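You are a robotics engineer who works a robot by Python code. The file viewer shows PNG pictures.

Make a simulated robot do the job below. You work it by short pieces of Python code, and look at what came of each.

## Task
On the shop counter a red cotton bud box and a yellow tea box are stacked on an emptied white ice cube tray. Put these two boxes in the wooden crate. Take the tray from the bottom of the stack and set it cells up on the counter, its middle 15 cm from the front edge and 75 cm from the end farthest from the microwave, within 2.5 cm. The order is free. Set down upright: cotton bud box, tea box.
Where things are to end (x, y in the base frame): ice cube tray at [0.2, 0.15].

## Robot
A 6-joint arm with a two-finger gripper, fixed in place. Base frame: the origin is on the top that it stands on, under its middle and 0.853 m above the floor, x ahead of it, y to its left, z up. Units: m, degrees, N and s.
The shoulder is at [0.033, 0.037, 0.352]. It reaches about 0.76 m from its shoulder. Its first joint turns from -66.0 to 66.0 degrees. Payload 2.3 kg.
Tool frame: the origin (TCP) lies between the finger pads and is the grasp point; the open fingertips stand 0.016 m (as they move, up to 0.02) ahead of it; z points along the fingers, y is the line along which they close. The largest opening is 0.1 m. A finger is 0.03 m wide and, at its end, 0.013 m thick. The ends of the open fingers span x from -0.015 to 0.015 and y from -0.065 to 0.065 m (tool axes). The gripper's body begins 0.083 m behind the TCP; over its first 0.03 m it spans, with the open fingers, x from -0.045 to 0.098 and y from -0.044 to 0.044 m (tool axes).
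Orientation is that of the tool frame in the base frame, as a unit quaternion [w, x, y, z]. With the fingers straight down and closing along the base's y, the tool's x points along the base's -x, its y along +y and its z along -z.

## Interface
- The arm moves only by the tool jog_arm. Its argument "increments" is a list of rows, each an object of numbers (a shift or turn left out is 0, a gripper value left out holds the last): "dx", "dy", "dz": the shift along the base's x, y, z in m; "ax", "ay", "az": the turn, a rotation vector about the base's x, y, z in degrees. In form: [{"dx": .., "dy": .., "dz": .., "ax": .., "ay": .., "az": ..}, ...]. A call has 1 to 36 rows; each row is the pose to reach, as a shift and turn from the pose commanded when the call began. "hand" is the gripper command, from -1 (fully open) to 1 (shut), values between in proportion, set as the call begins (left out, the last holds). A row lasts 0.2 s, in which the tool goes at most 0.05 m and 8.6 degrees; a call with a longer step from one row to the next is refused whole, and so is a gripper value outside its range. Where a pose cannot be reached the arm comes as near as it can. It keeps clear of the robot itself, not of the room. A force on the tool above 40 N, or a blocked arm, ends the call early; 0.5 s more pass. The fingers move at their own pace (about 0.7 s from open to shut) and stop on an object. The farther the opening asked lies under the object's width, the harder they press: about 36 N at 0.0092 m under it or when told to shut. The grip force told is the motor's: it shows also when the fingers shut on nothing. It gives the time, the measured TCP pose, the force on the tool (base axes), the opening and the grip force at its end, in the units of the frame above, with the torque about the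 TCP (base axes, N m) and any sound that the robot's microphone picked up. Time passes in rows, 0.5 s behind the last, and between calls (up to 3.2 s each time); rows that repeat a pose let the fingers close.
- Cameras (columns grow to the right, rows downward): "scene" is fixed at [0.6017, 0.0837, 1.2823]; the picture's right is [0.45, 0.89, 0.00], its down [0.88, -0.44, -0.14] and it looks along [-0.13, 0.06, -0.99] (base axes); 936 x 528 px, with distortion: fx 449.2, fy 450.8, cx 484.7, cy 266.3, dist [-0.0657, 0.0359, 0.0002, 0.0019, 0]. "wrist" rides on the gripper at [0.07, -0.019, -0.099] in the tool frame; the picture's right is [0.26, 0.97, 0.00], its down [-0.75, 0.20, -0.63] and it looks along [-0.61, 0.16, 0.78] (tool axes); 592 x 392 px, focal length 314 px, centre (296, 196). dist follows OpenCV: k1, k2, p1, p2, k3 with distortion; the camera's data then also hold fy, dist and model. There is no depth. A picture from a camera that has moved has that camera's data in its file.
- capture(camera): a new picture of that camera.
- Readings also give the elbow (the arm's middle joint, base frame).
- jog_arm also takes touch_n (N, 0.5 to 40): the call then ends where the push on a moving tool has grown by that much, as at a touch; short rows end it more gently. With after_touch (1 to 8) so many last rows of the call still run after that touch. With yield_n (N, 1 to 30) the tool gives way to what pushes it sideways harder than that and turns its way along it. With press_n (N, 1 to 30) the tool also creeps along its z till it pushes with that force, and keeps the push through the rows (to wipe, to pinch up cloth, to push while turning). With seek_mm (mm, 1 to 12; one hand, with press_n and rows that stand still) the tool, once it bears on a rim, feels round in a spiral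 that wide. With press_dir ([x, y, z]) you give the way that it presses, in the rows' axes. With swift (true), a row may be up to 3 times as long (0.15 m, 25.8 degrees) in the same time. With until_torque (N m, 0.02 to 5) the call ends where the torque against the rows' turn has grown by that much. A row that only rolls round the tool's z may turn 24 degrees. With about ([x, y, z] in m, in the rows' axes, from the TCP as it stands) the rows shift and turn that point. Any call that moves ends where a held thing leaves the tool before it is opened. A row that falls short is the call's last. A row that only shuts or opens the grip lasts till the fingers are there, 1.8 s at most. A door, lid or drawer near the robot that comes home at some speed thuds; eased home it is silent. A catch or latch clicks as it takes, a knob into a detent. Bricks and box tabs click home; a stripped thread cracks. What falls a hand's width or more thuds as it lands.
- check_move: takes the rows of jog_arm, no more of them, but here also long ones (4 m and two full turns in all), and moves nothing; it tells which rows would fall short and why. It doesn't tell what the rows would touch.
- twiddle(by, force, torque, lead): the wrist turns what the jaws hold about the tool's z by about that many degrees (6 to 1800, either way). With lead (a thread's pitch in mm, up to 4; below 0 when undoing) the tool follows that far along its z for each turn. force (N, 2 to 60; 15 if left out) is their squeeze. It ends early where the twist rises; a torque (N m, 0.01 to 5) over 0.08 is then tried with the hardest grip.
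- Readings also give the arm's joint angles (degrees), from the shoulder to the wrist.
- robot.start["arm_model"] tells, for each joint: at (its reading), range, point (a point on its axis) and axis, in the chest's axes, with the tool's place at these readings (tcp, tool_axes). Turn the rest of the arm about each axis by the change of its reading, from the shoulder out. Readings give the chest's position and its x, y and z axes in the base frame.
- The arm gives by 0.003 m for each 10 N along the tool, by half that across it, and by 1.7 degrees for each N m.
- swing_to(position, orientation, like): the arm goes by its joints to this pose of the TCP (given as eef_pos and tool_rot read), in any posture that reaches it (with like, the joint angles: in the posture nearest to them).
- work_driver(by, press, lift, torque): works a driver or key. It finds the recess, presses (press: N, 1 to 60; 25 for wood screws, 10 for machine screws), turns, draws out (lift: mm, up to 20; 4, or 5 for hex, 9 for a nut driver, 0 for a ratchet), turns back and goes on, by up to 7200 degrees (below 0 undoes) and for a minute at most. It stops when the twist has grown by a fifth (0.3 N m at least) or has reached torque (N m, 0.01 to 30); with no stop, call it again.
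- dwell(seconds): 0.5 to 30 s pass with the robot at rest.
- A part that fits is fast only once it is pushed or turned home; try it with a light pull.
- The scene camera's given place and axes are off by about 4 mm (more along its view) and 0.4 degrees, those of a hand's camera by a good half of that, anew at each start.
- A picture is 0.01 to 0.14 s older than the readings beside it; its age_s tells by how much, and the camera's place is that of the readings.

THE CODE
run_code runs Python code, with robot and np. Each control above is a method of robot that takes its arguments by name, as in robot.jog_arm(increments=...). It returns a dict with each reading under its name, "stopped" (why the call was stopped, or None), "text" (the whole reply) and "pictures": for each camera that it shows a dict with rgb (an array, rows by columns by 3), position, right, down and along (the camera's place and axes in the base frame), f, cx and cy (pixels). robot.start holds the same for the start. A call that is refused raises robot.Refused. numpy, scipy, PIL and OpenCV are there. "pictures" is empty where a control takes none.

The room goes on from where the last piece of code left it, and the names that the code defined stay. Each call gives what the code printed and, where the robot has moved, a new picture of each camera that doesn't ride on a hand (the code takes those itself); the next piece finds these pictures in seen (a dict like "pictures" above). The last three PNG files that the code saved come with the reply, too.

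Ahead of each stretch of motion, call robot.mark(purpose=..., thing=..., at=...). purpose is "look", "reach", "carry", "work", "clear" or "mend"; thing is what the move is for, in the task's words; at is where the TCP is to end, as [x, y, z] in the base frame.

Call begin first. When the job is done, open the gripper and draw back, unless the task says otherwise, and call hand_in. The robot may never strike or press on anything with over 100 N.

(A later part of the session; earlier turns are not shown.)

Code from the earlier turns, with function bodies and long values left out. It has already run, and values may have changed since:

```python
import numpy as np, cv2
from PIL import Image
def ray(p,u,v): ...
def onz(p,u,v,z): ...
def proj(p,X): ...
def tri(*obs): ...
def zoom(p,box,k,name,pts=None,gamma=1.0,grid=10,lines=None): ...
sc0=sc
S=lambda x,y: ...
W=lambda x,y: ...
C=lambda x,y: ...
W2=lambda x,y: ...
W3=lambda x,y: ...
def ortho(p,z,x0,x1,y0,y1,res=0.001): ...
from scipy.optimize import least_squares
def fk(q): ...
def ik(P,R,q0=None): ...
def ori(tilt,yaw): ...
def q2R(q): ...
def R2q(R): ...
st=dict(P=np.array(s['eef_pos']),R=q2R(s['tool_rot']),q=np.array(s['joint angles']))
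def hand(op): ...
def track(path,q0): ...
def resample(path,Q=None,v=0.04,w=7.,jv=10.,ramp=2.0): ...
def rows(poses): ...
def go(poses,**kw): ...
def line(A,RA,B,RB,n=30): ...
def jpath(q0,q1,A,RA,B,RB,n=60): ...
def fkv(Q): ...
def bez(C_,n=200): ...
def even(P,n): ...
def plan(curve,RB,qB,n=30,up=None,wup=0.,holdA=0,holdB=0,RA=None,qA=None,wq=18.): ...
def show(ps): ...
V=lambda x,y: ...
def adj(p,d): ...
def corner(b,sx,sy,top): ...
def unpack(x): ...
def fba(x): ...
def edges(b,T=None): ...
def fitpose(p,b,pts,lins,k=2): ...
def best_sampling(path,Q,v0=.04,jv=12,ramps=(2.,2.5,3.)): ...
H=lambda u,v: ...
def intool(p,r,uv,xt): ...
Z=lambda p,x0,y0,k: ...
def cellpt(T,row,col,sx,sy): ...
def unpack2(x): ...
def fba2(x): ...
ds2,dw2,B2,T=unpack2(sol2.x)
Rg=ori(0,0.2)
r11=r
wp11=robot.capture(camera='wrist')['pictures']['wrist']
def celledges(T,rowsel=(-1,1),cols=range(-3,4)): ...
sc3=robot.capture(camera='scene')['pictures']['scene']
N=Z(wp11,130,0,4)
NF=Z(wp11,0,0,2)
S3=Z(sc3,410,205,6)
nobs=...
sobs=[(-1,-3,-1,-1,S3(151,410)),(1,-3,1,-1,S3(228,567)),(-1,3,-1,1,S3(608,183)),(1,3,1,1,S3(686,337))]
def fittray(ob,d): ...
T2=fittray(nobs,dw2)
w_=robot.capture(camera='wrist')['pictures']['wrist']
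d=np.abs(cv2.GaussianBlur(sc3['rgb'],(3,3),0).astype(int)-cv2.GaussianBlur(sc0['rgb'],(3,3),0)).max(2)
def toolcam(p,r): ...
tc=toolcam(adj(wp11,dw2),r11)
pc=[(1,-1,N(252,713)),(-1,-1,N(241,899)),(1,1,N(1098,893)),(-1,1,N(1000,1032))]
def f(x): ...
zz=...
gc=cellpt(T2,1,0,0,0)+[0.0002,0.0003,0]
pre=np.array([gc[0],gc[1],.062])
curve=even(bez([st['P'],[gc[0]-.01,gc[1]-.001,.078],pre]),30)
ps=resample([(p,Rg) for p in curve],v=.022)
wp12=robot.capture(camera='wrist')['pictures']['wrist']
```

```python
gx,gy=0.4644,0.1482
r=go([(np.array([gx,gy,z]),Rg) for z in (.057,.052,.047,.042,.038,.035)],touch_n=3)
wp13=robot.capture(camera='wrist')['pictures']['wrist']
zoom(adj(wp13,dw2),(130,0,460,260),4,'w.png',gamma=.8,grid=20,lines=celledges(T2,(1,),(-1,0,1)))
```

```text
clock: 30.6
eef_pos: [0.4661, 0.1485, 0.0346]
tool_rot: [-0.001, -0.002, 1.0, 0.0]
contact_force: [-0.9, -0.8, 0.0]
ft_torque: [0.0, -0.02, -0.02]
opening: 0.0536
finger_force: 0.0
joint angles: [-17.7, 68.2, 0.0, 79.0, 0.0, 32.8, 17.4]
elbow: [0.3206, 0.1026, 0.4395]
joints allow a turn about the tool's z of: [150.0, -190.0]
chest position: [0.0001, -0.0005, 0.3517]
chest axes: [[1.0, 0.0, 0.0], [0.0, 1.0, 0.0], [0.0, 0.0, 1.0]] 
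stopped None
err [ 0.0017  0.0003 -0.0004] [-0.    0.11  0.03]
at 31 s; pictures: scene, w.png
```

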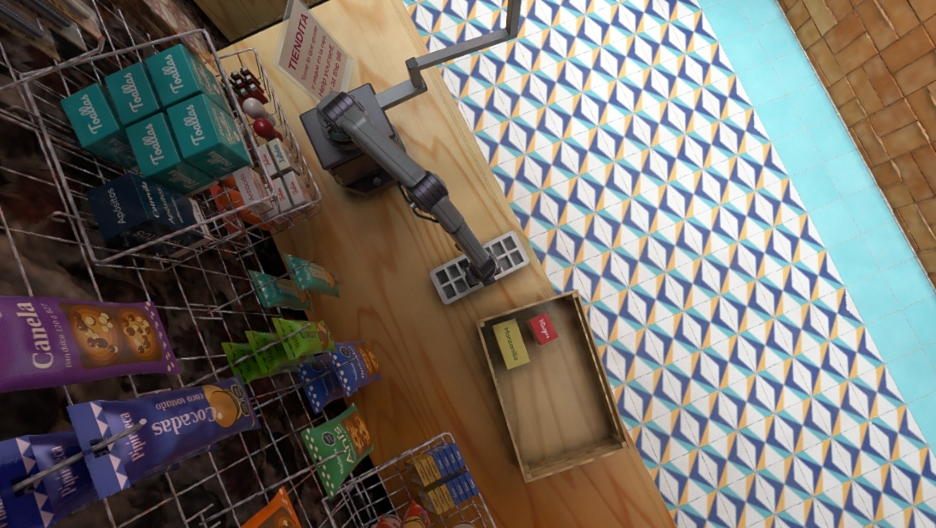

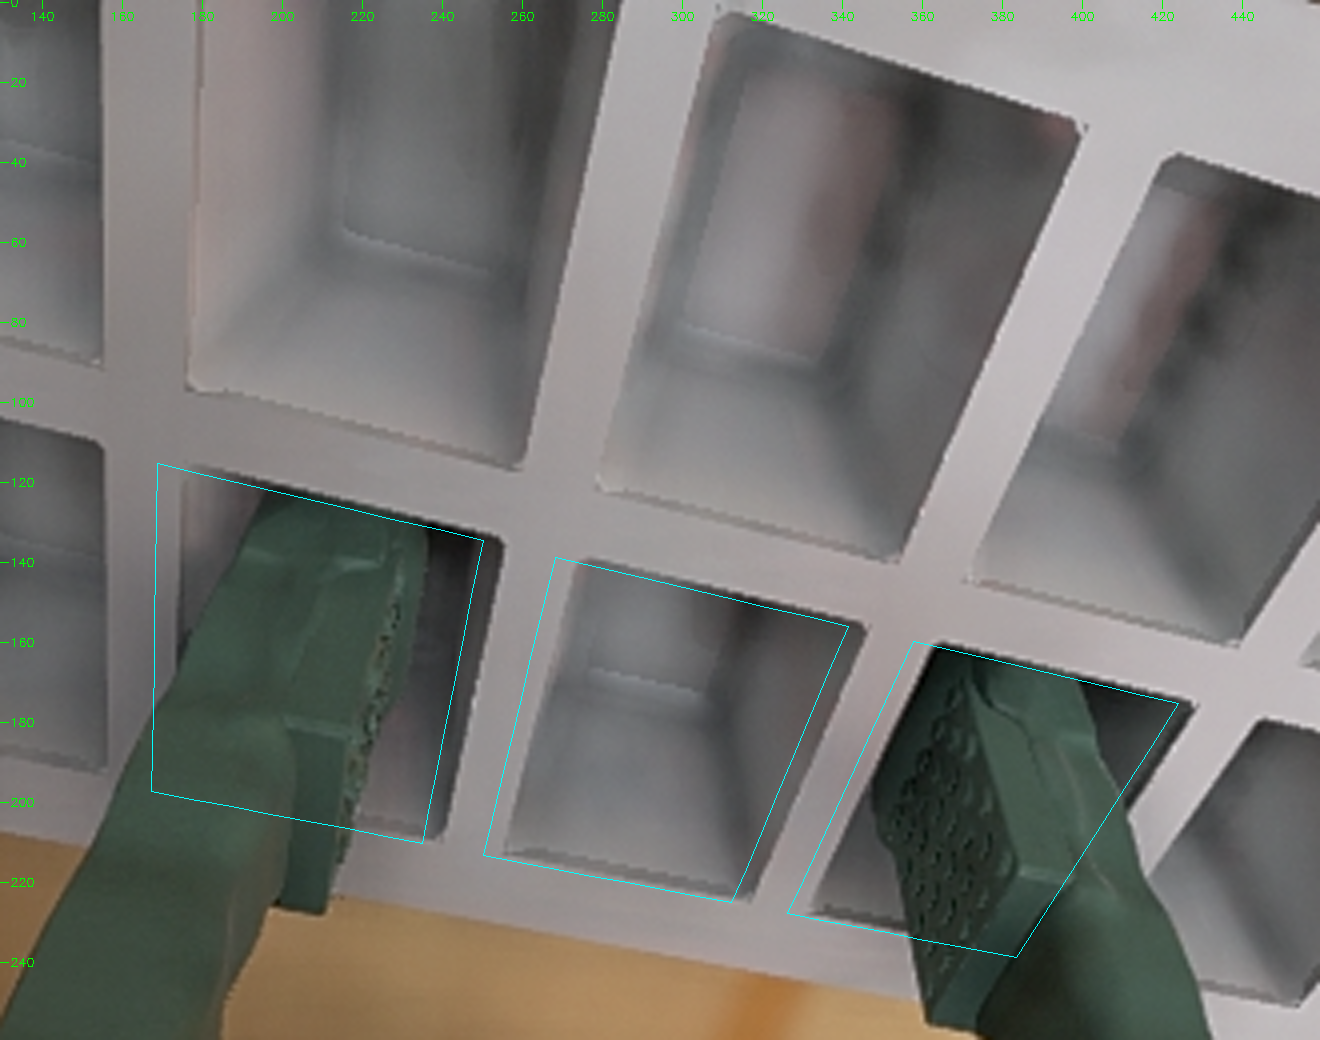

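```python
r=go([(st['P'],st['R'])],hand=hand(0.037))
r14=r
wp14=robot.capture(camera='wrist')['pictures']['wrist']
zoom(adj(wp14,dw2),(0,0,592,392),2,'w.png',gamma=.8,grid=50,lines=celledges(T2))
zoom(wp14,(130,0,460,260),4,'a.png',gamma=.8,grid=20)
```

```text
clock: 31.2
eef_pos: [0.4661, 0.1485, 0.0347]
tool_rot: [-0.001, -0.002, 1.0, 0.0]
contact_force: [0.3, 0.2, 0.1]
mean force: [-0.18, 0.25, -0.32]
ft_torque: [0.09, 0.01, 0.03]
opening: 0.0401
finger_force: 10.0
joint angles: [-17.6, 68.2, 0.0, 79.1, 0.0, 32.8, 17.4]
elbow: [0.3206, 0.1026, 0.4395]
joints allow a turn about the tool's z of: [150.0, -190.0]
chest position: [0.0001, -0.0005, 0.3517]
chest axes: [[1.0, 0.0, 0.0], [0.0, 1.0, 0.0], [0.0, 0.0, 1.0]] 
stopped None
err [ 0.0017  0.0003 -0.0003] [-0.    0.11  0.03]
at 31 s; pictures: scene, w.png, a.png
```

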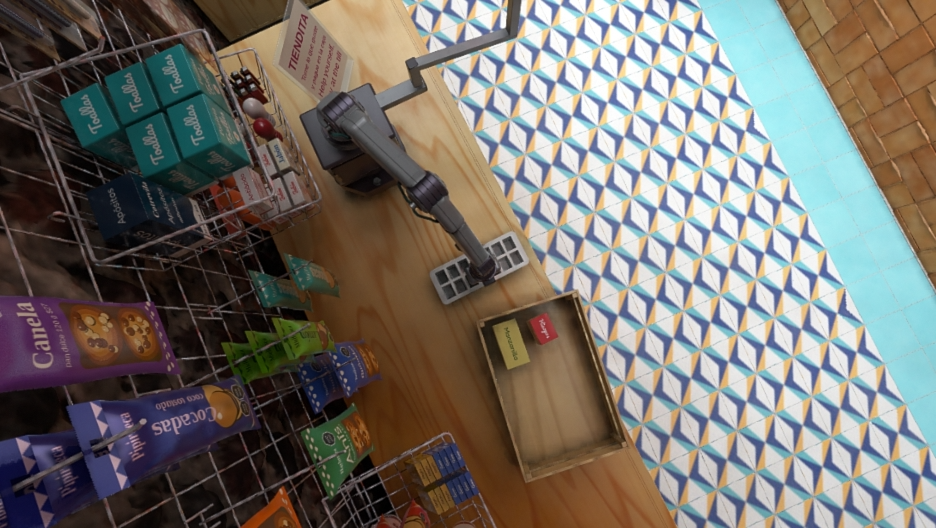

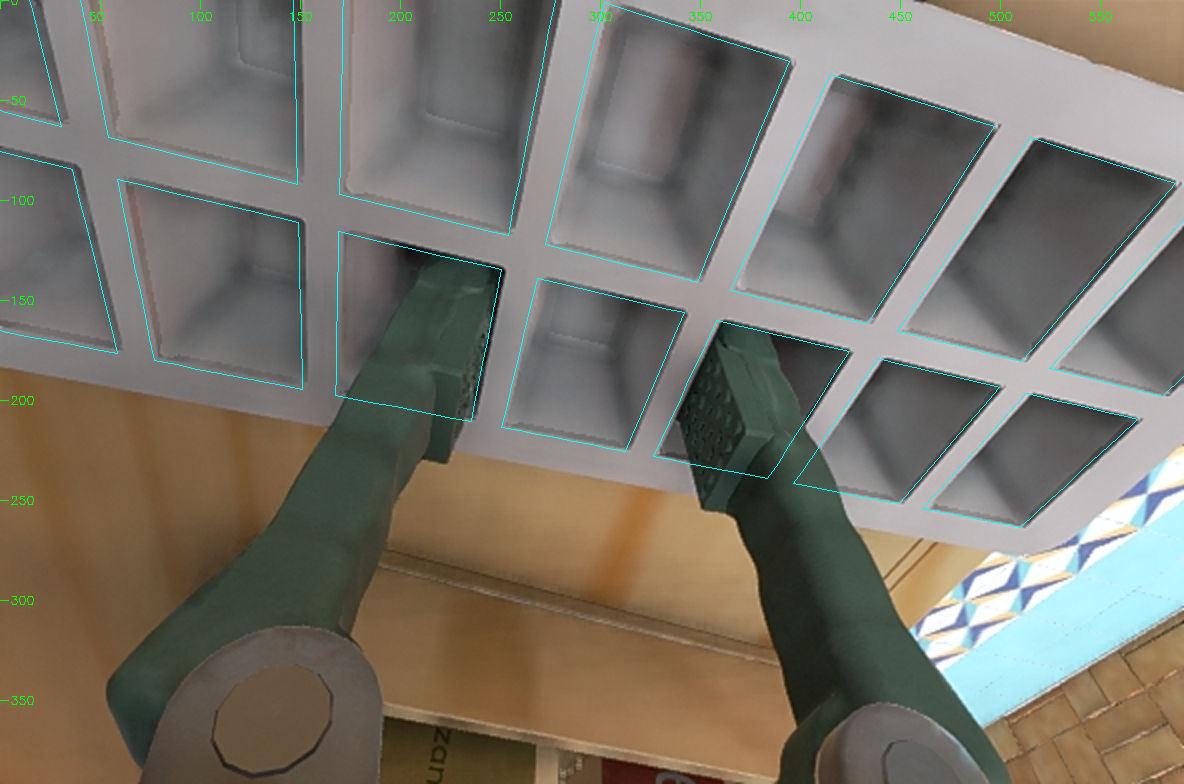

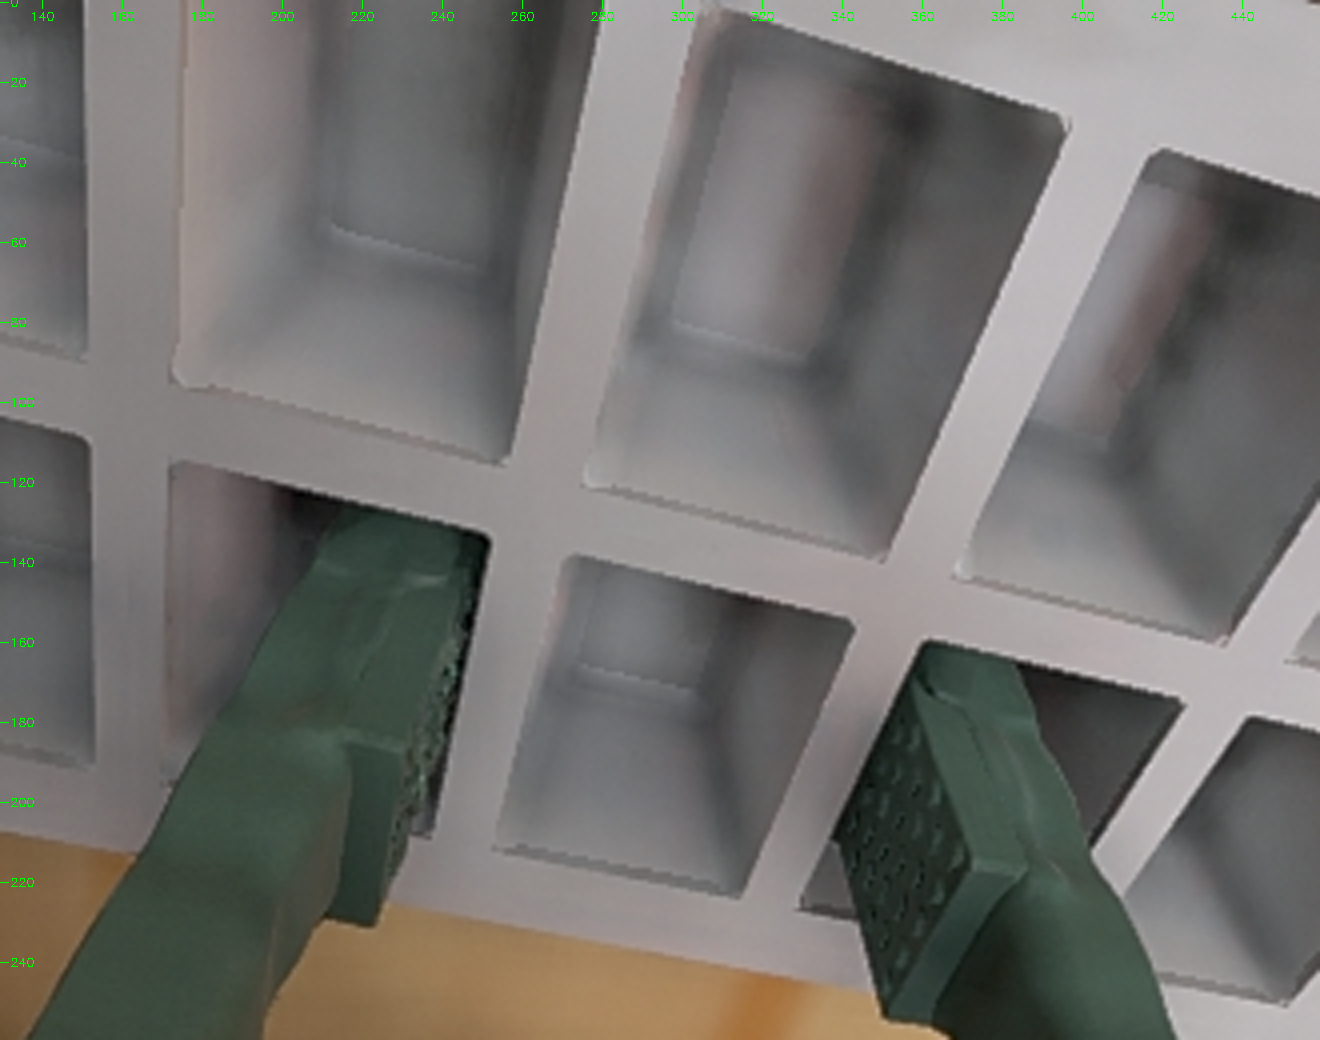

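```python
dst=np.array([0.224,0.153,0.0]);P0=st['P'].copy();low=dst+[0,0,.045]
curve=even(bez([P0,P0+[0,0,.04],P0+[-.03,0,.04],low+[.03,0,.03],low+[0,0,.03],low]),50)
path=[(p,Rg) for p in curve]
ps=best_sampling(path,None,v0=.03,ramps=(3,3.5,4))
ck=robot.check_move(increments=rows(ps))['text'];print(ck,[p.round(3).tolist() for p,_ in ps])
if ck.startswith('every'):
    robot.mark(purpose='carry',thing='white ice cube tray',at=[0.224,0.153,0.035])
    r=go(ps,hand=hand(0.0335))
    wp15=robot.capture(camera='wrist')['pictures']['wrist']
    T3=T2.copy();d=np.array(r['eef_pos'])-r14['eef_pos'];T3[[0,1,3]]+=d
    zoom(adj(wp15,dw2),(0,0,592,392),2,'w.png',gamma=.8,grid=50,lines=celledges(T3))
```

```text
[ 32.8  32.9  30.5  26.3  21.9  17.5  13.    8.5   3.9  -1.   -6.3 -11.3 -14.2 -14.9]
every row is in reach [[0.464, 0.148, 0.039], [0.461, 0.148, 0.051], [0.444, 0.149, 0.062], [0.421, 0.149, 0.068], [0.396, 0.149, 0.071], [0.372, 0.15, 0.072], [0.347, 0.151, 0.073], [0.323, 0.151, 0.073], [0.298, 0.152, 0.072], [0.274, 0.152, 0.07], [0.249, 0.153, 0.067], [0.23, 0.153, 0.059], [0.224, 0.153, 0.049], [0.224, 0.153, 0.045]]
clock: 34.3
eef_pos: [0.2237, 0.1543, 0.0464]
tool_rot: [-0.001, -0.002, 1.0, 0.0]
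contact_force: [0.4, -0.2, -0.9]
ft_torque: [0.04, -0.02, 0.02]
opening: 0.0401
finger_force: 20.6
joint angles: [-34.4, 55.2, 0.0, 139.7, 0.0, -14.9, 34.2]
elbow: [0.2574, 0.1723, 0.5001]
joints allow a turn about the tool's z of: [140.0, -200.0]
chest position: [0.0001, -0.0005, 0.3517]
chest axes: [[1.0, 0.0, 0.0], [0.0, 1.0, 0.0], [0.0, 0.0, 1.0]] 
stopped None
err [-0.0003  0.0013  0.0014] [-0.    0.11  0.03]
at 34 s; pictures: scene, w.png
```

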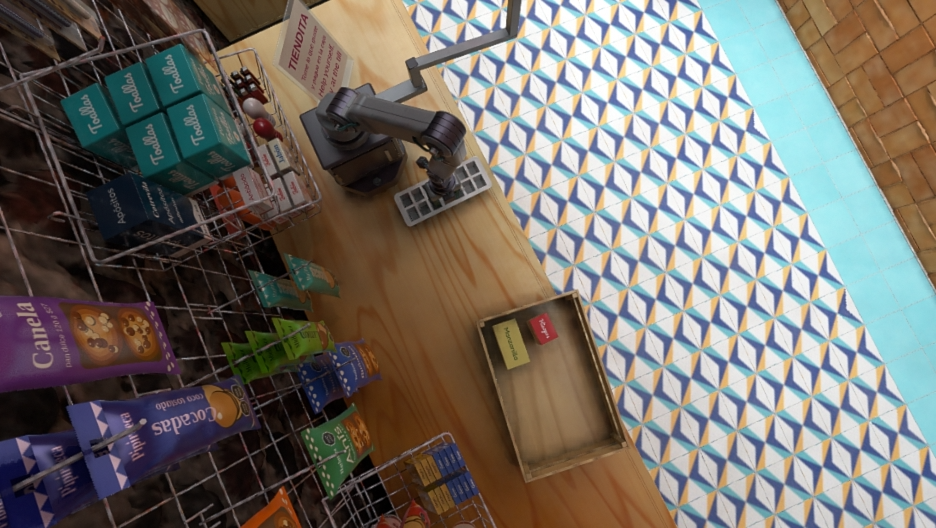

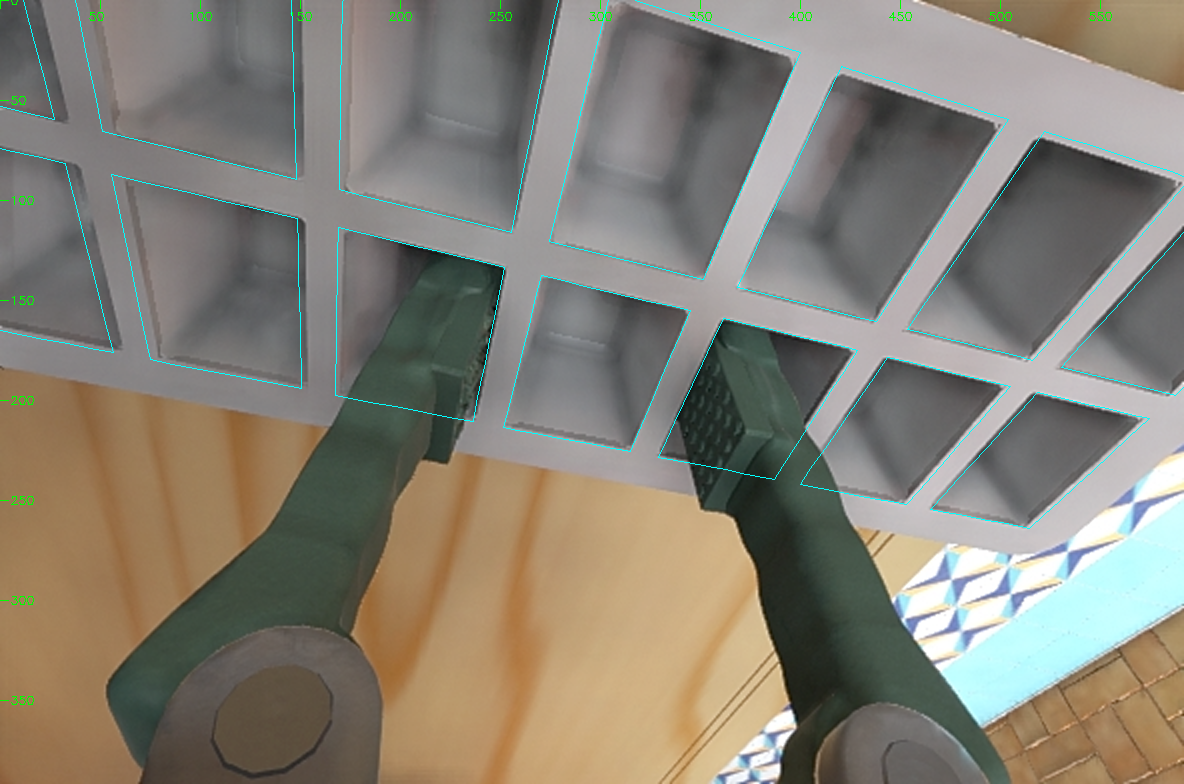

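```python
r=go([(dst+[0,0,z],Rg) for z in (.041,.038,.036,.0345,.033,.0315,.030)],touch_n=2.5)
sc4=robot.capture(camera='scene')['pictures']['scene']
T3=T2.copy();T3[:2]+=(np.array(r['eef_pos'])-r14['eef_pos'])[:2];print(T3)
zoom(adj(sc4,ds2),(380,140,510,240),9,'a.png',gamma=.8,lines=celledges(T3))
```

```text
clock: 36.0
eef_pos: [0.2248, 0.1554, 0.0354]
tool_rot: [-0.001, -0.002, 1.0, 0.0]
contact_force: [-0.2, -0.1, -0.5]
ft_torque: [-0.01, 0.02, 0.01]
opening: 0.0401
finger_force: 20.0
joint angles: [-34.6, 57.7, 0.0, 138.4, 0.0, -16.1, 34.2]
elbow: [0.2604, 0.1801, 0.4875]
joints allow a turn about the tool's z of: [140.0, -200.0]
chest position: [0.0001, -0.0005, 0.3517]
chest axes: [[1.0, 0.0, 0.0], [0.0, 1.0, 0.0], [0.0, 0.0, 1.0]]
stopped in row 6: the force on the tool changed by as much as was asked; the commanded pose now lies on the row's line, as far along as the tool got 
stopped stopped in row 6: the force on the tool changed by as much as was asked; the commanded pose now lies on the row's line, as far along as the tool got
err [0.0008 0.0024 0.0054] [-0.    0.11  0.03]
[0.20093471 0.15456516 0.13004078 0.0342324  0.04435491 0.03488559 0.03756375 0.02826253]
at 36 s; pictures: scene, a.png
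```

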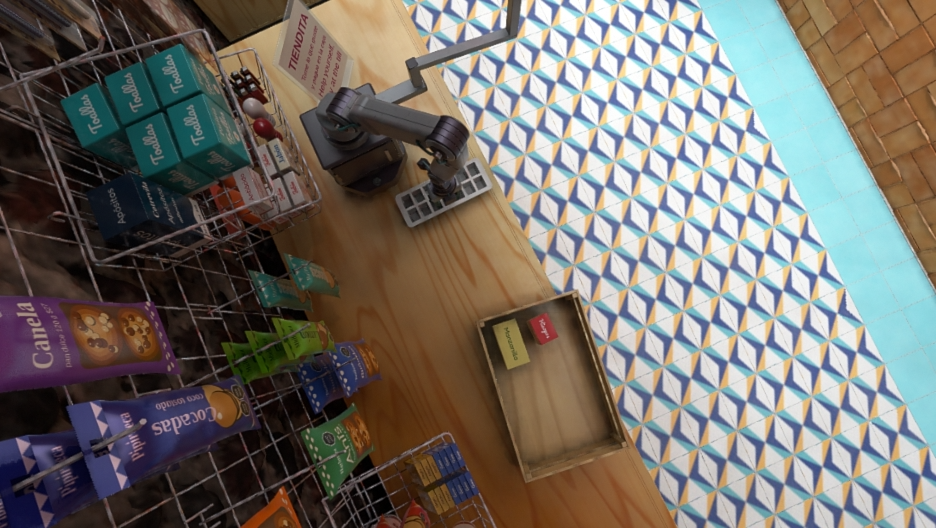

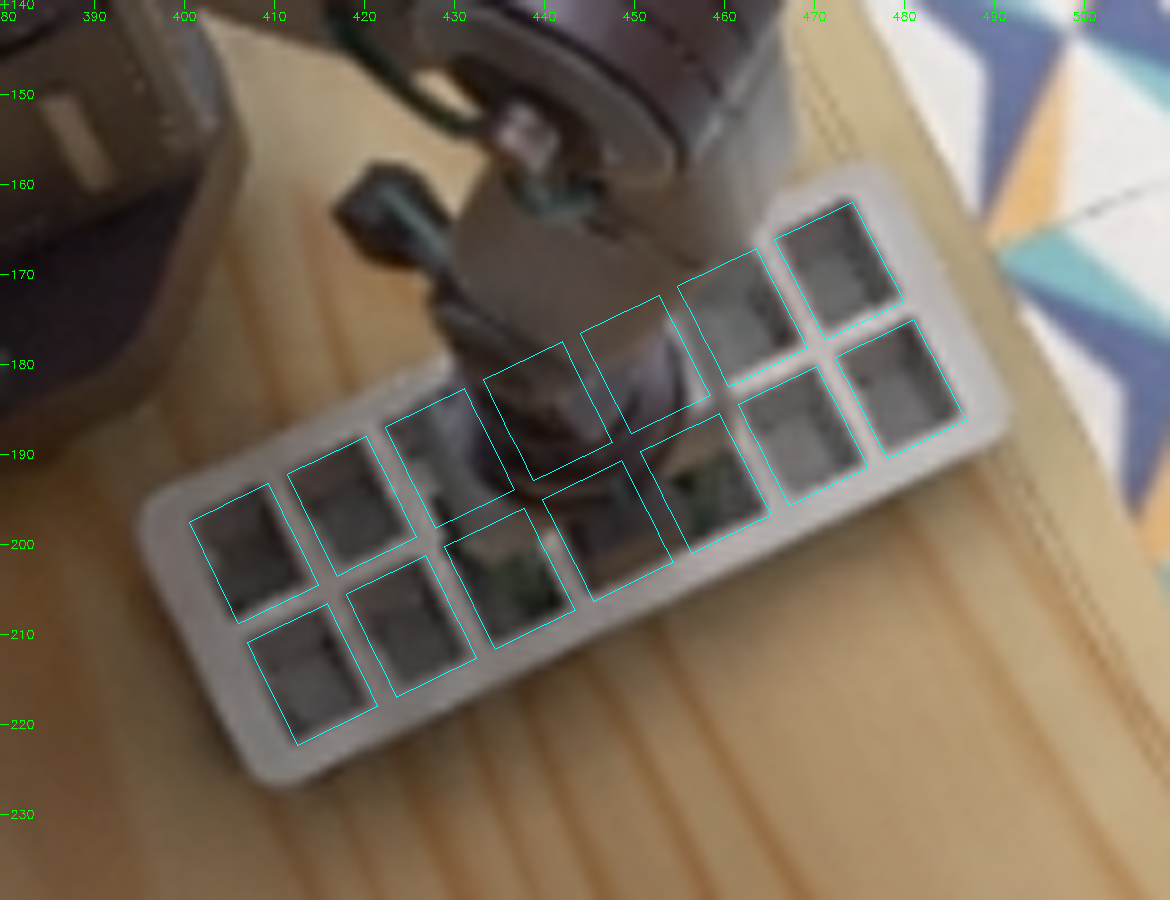

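```python
st['P']=dst+[0,0,.0354];st['R']=Rg.copy()
P0=st['P'].copy();u=P0+[0,0,.04];end=np.array([.255,.175,.19])
curve=even(np.r_[np.linspace(P0,u,30)[:-1],bez([u,u+[0,0,.05],end])],50)
ps=best_sampling([(p,Rg) for p in curve],None,v0=.032,ramps=(3,3.5,4))
ck=robot.check_move(increments=rows(ps))['text'];print(ck)
if ck.startswith('every'):
    robot.mark(purpose='clear',thing='white ice cube tray',at=[float(x) for x in end])
    r=go([(st['P'],st['R'])],hand=hand(0.053))
    if r['opening']>0.05 and r['finger_force']<2: r=go(ps)
sc5=robot.capture(camera='scene')['pictures']['scene']
wp16=robot.capture(camera='wrist')['pictures']['wrist']
zoom(adj(sc5,ds2),(370,130,650,495),3,'a.png',gamma=.8,grid=50,lines=celledges(T3))
zoom(adj(wp16,dw2),(0,0,592,392),2,'w.png',gamma=.8,grid=50,lines=celledges(T3))
d=np.abs(cv2.GaussianBlur(sc5['rgb'],(3,3),0).astype(int)-cv2.GaussianBlur(sc0['rgb'],(3,3),0)).max(2)
Image.fromarray(np.clip(d*4,0,255).astype(np.uint8)).save('b.png')
```

```text
[-15.7 -13.8 -10.2  -3.9   4.2  12.6  18.7  22.3  23.5]
every row is in reach
clock: 36.5
eef_pos: [0.2248, 0.1554, 0.0353]
tool_rot: [-0.001, -0.002, 1.0, 0.0]
contact_force: [0.3, 0.4, -0.3]
mean force: [0.15, -0.37, 0.35]
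ft_torque: [-0.02, -0.01, 0.02]
opening: 0.0526
finger_force: 0.0
joint angles: [-34.6, 57.7, 0.0, 138.4, 0.1, -16.1, 34.2]
elbow: [0.2604, 0.1801, 0.4875]
joints allow a turn about the tool's z of: [140.0, -200.0]
chest position: [0.0001, -0.0005, 0.3517]
chest axes: [[1.0, 0.0, 0.0], [0.0, 1.0, 0.0], [0.0, 0.0, 1.0]] 
stopped None
err [ 0.0008  0.0024 -0.0001] [-0.    0.11  0.03]
clock: 38.8
eef_pos: [0.2554, 0.1747, 0.1897]
tool_rot: [-0.001, -0.002, 1.0, 0.0]
contact_force: [0.5, 0.3, 1.1]
ft_torque: [-0.01, 0.0, 0.01]
opening: 0.0526
finger_force: 0.1
joint angles: [-34.3, 22.8, 0.0, 133.8, 0.0, 23.4, 34.1]
elbow: [0.1559, 0.1044, 0.6164]
joints allow a turn about the tool's z of: [140.0, -200.0]
chest position: [0.0001, -0.0005, 0.3517]
chest axes: [[1.0, 0.0, 0.0], [0.0, 1.0, 0.0], [0.0, 0.0, 1.0]] 
stopped None
err [ 0.0004 -0.0003 -0.0003] [-0.    0.11  0.03]
at 39 s; pictures: scene, a.png, w.png, b.png
```

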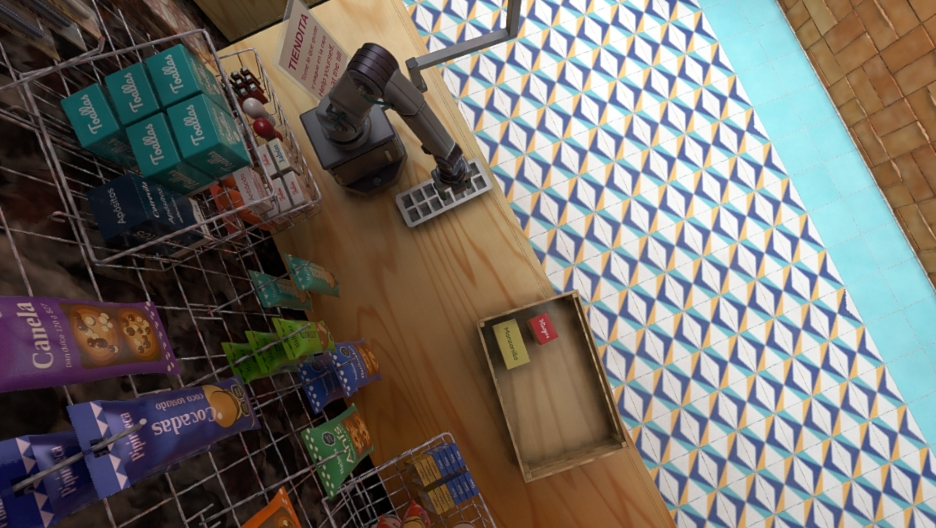

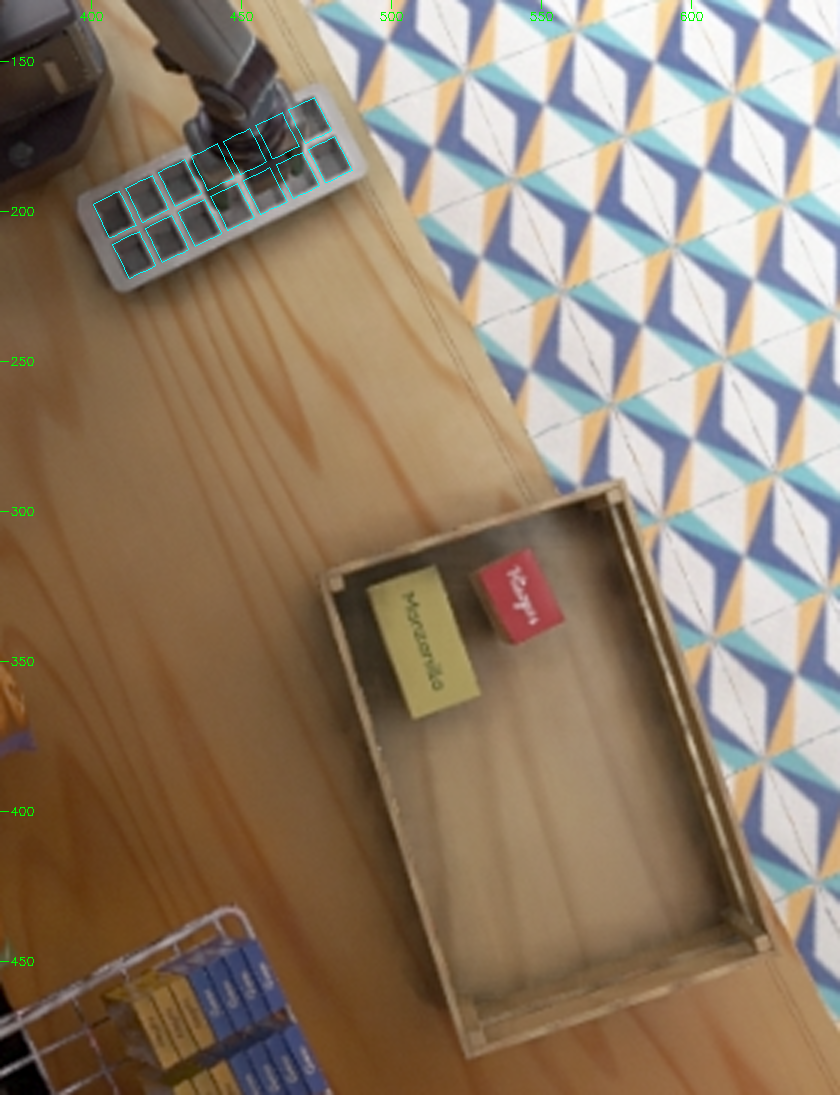

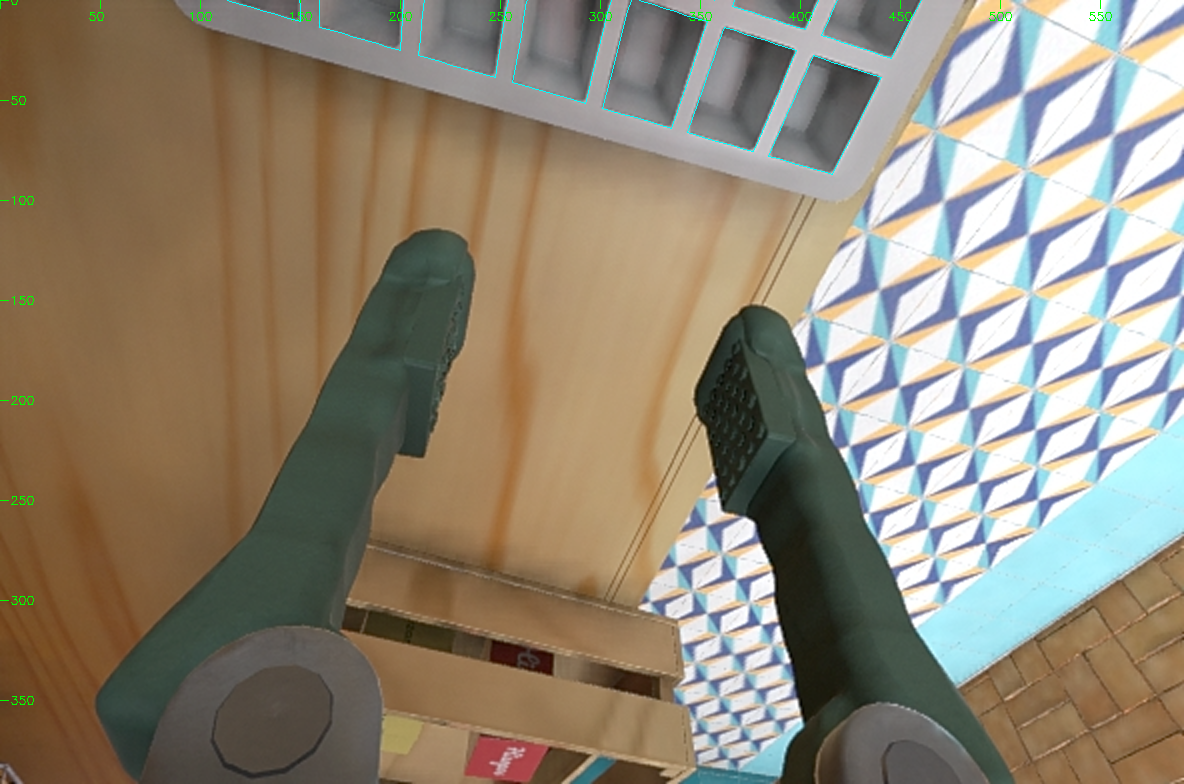

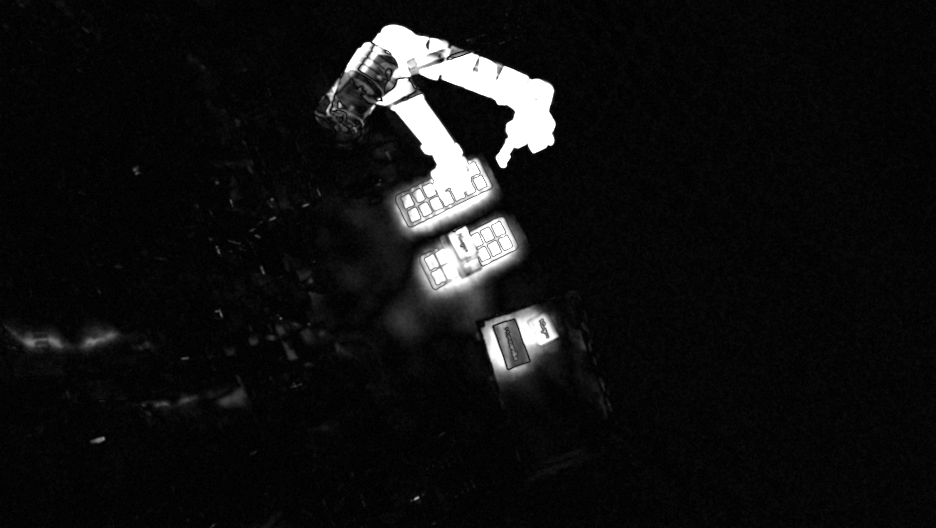

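```python
end2=np.array([.272,.19,.245])
robot.mark(purpose='clear',thing='white ice cube tray',at=[float(x) for x in end2])
r=go(resample(line(st['P'],Rg,end2,Rg),v=.035),hand=-1)
sc6=robot.capture(camera='scene')['pictures']['scene']
zoom(adj(sc6,ds2),(370,130,650,400),4,'a.png',gamma=.8,grid=50,lines=celledges(T3))
```

```text
clock: 40.1
eef_pos: [0.2734, 0.1906, 0.2445]
tool_rot: [-0.001, -0.002, 1.0, -0.001]
contact_force: [-0.3, 0.5, 0.2]
ft_torque: [0.03, 0.0, -0.02]
opening: 0.1
finger_force: 0.0
joint angles: [-34.9, 16.3, 0.0, 124.4, 0.0, 39.3, 34.6]
elbow: [0.1299, 0.0935, 0.63]
joints allow a turn about the tool's z of: [130.0, -200.0]
chest position: [0.0001, -0.0005, 0.3517]
chest axes: [[1.0, 0.0, 0.0], [0.0, 1.0, 0.0], [0.0, 0.0, 1.0]] 
stopped None
err [ 0.0014  0.0006 -0.0005] [-0.11  0.11  0.03]
at 40 s; pictures: scene, a.png
```

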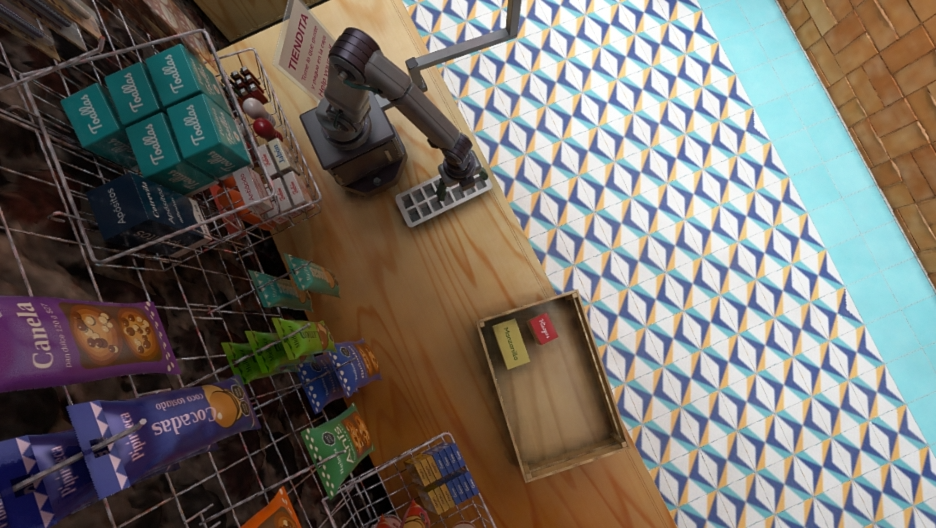

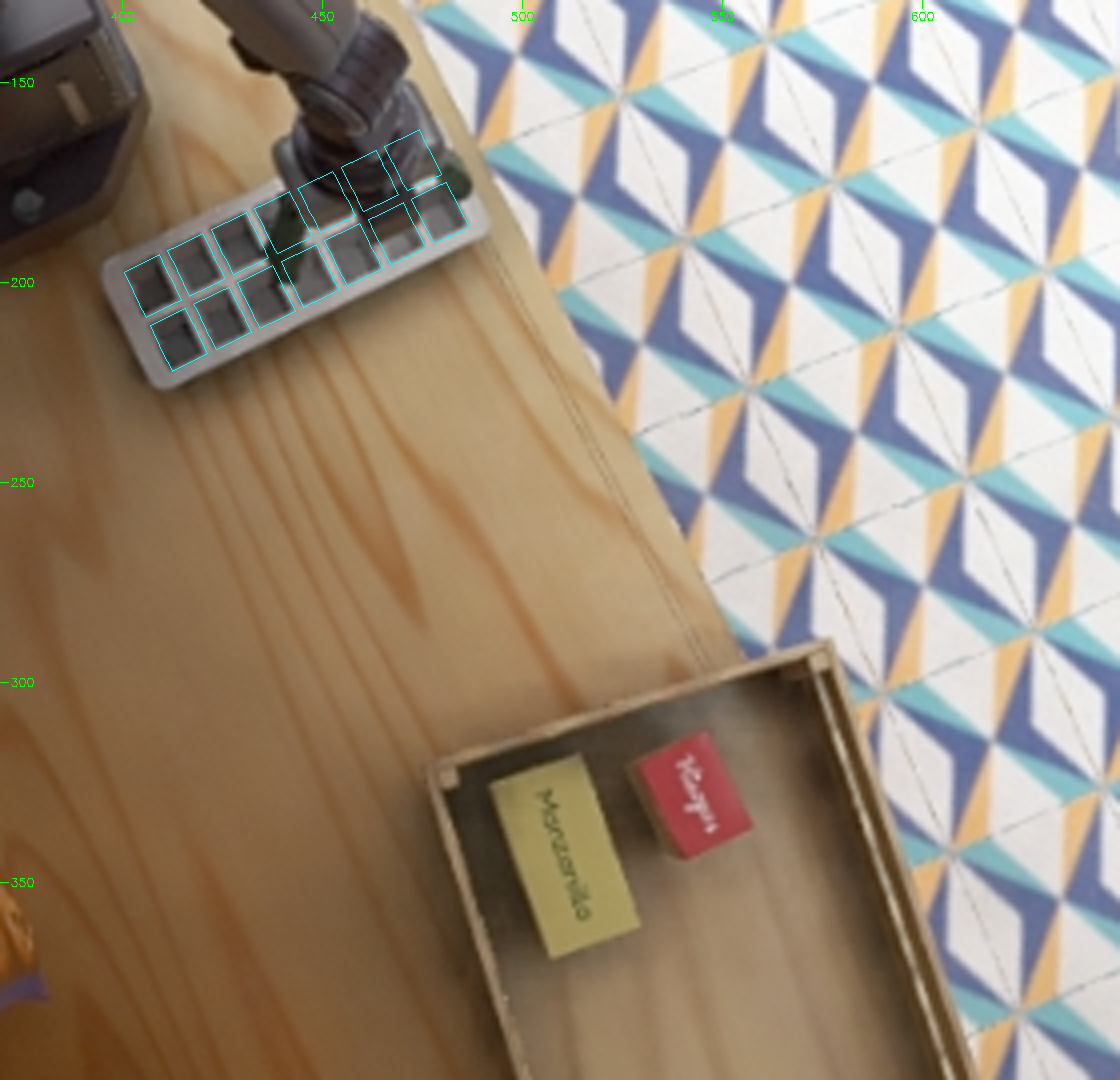

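Request:
hand_in()

```text
Handed in.
```

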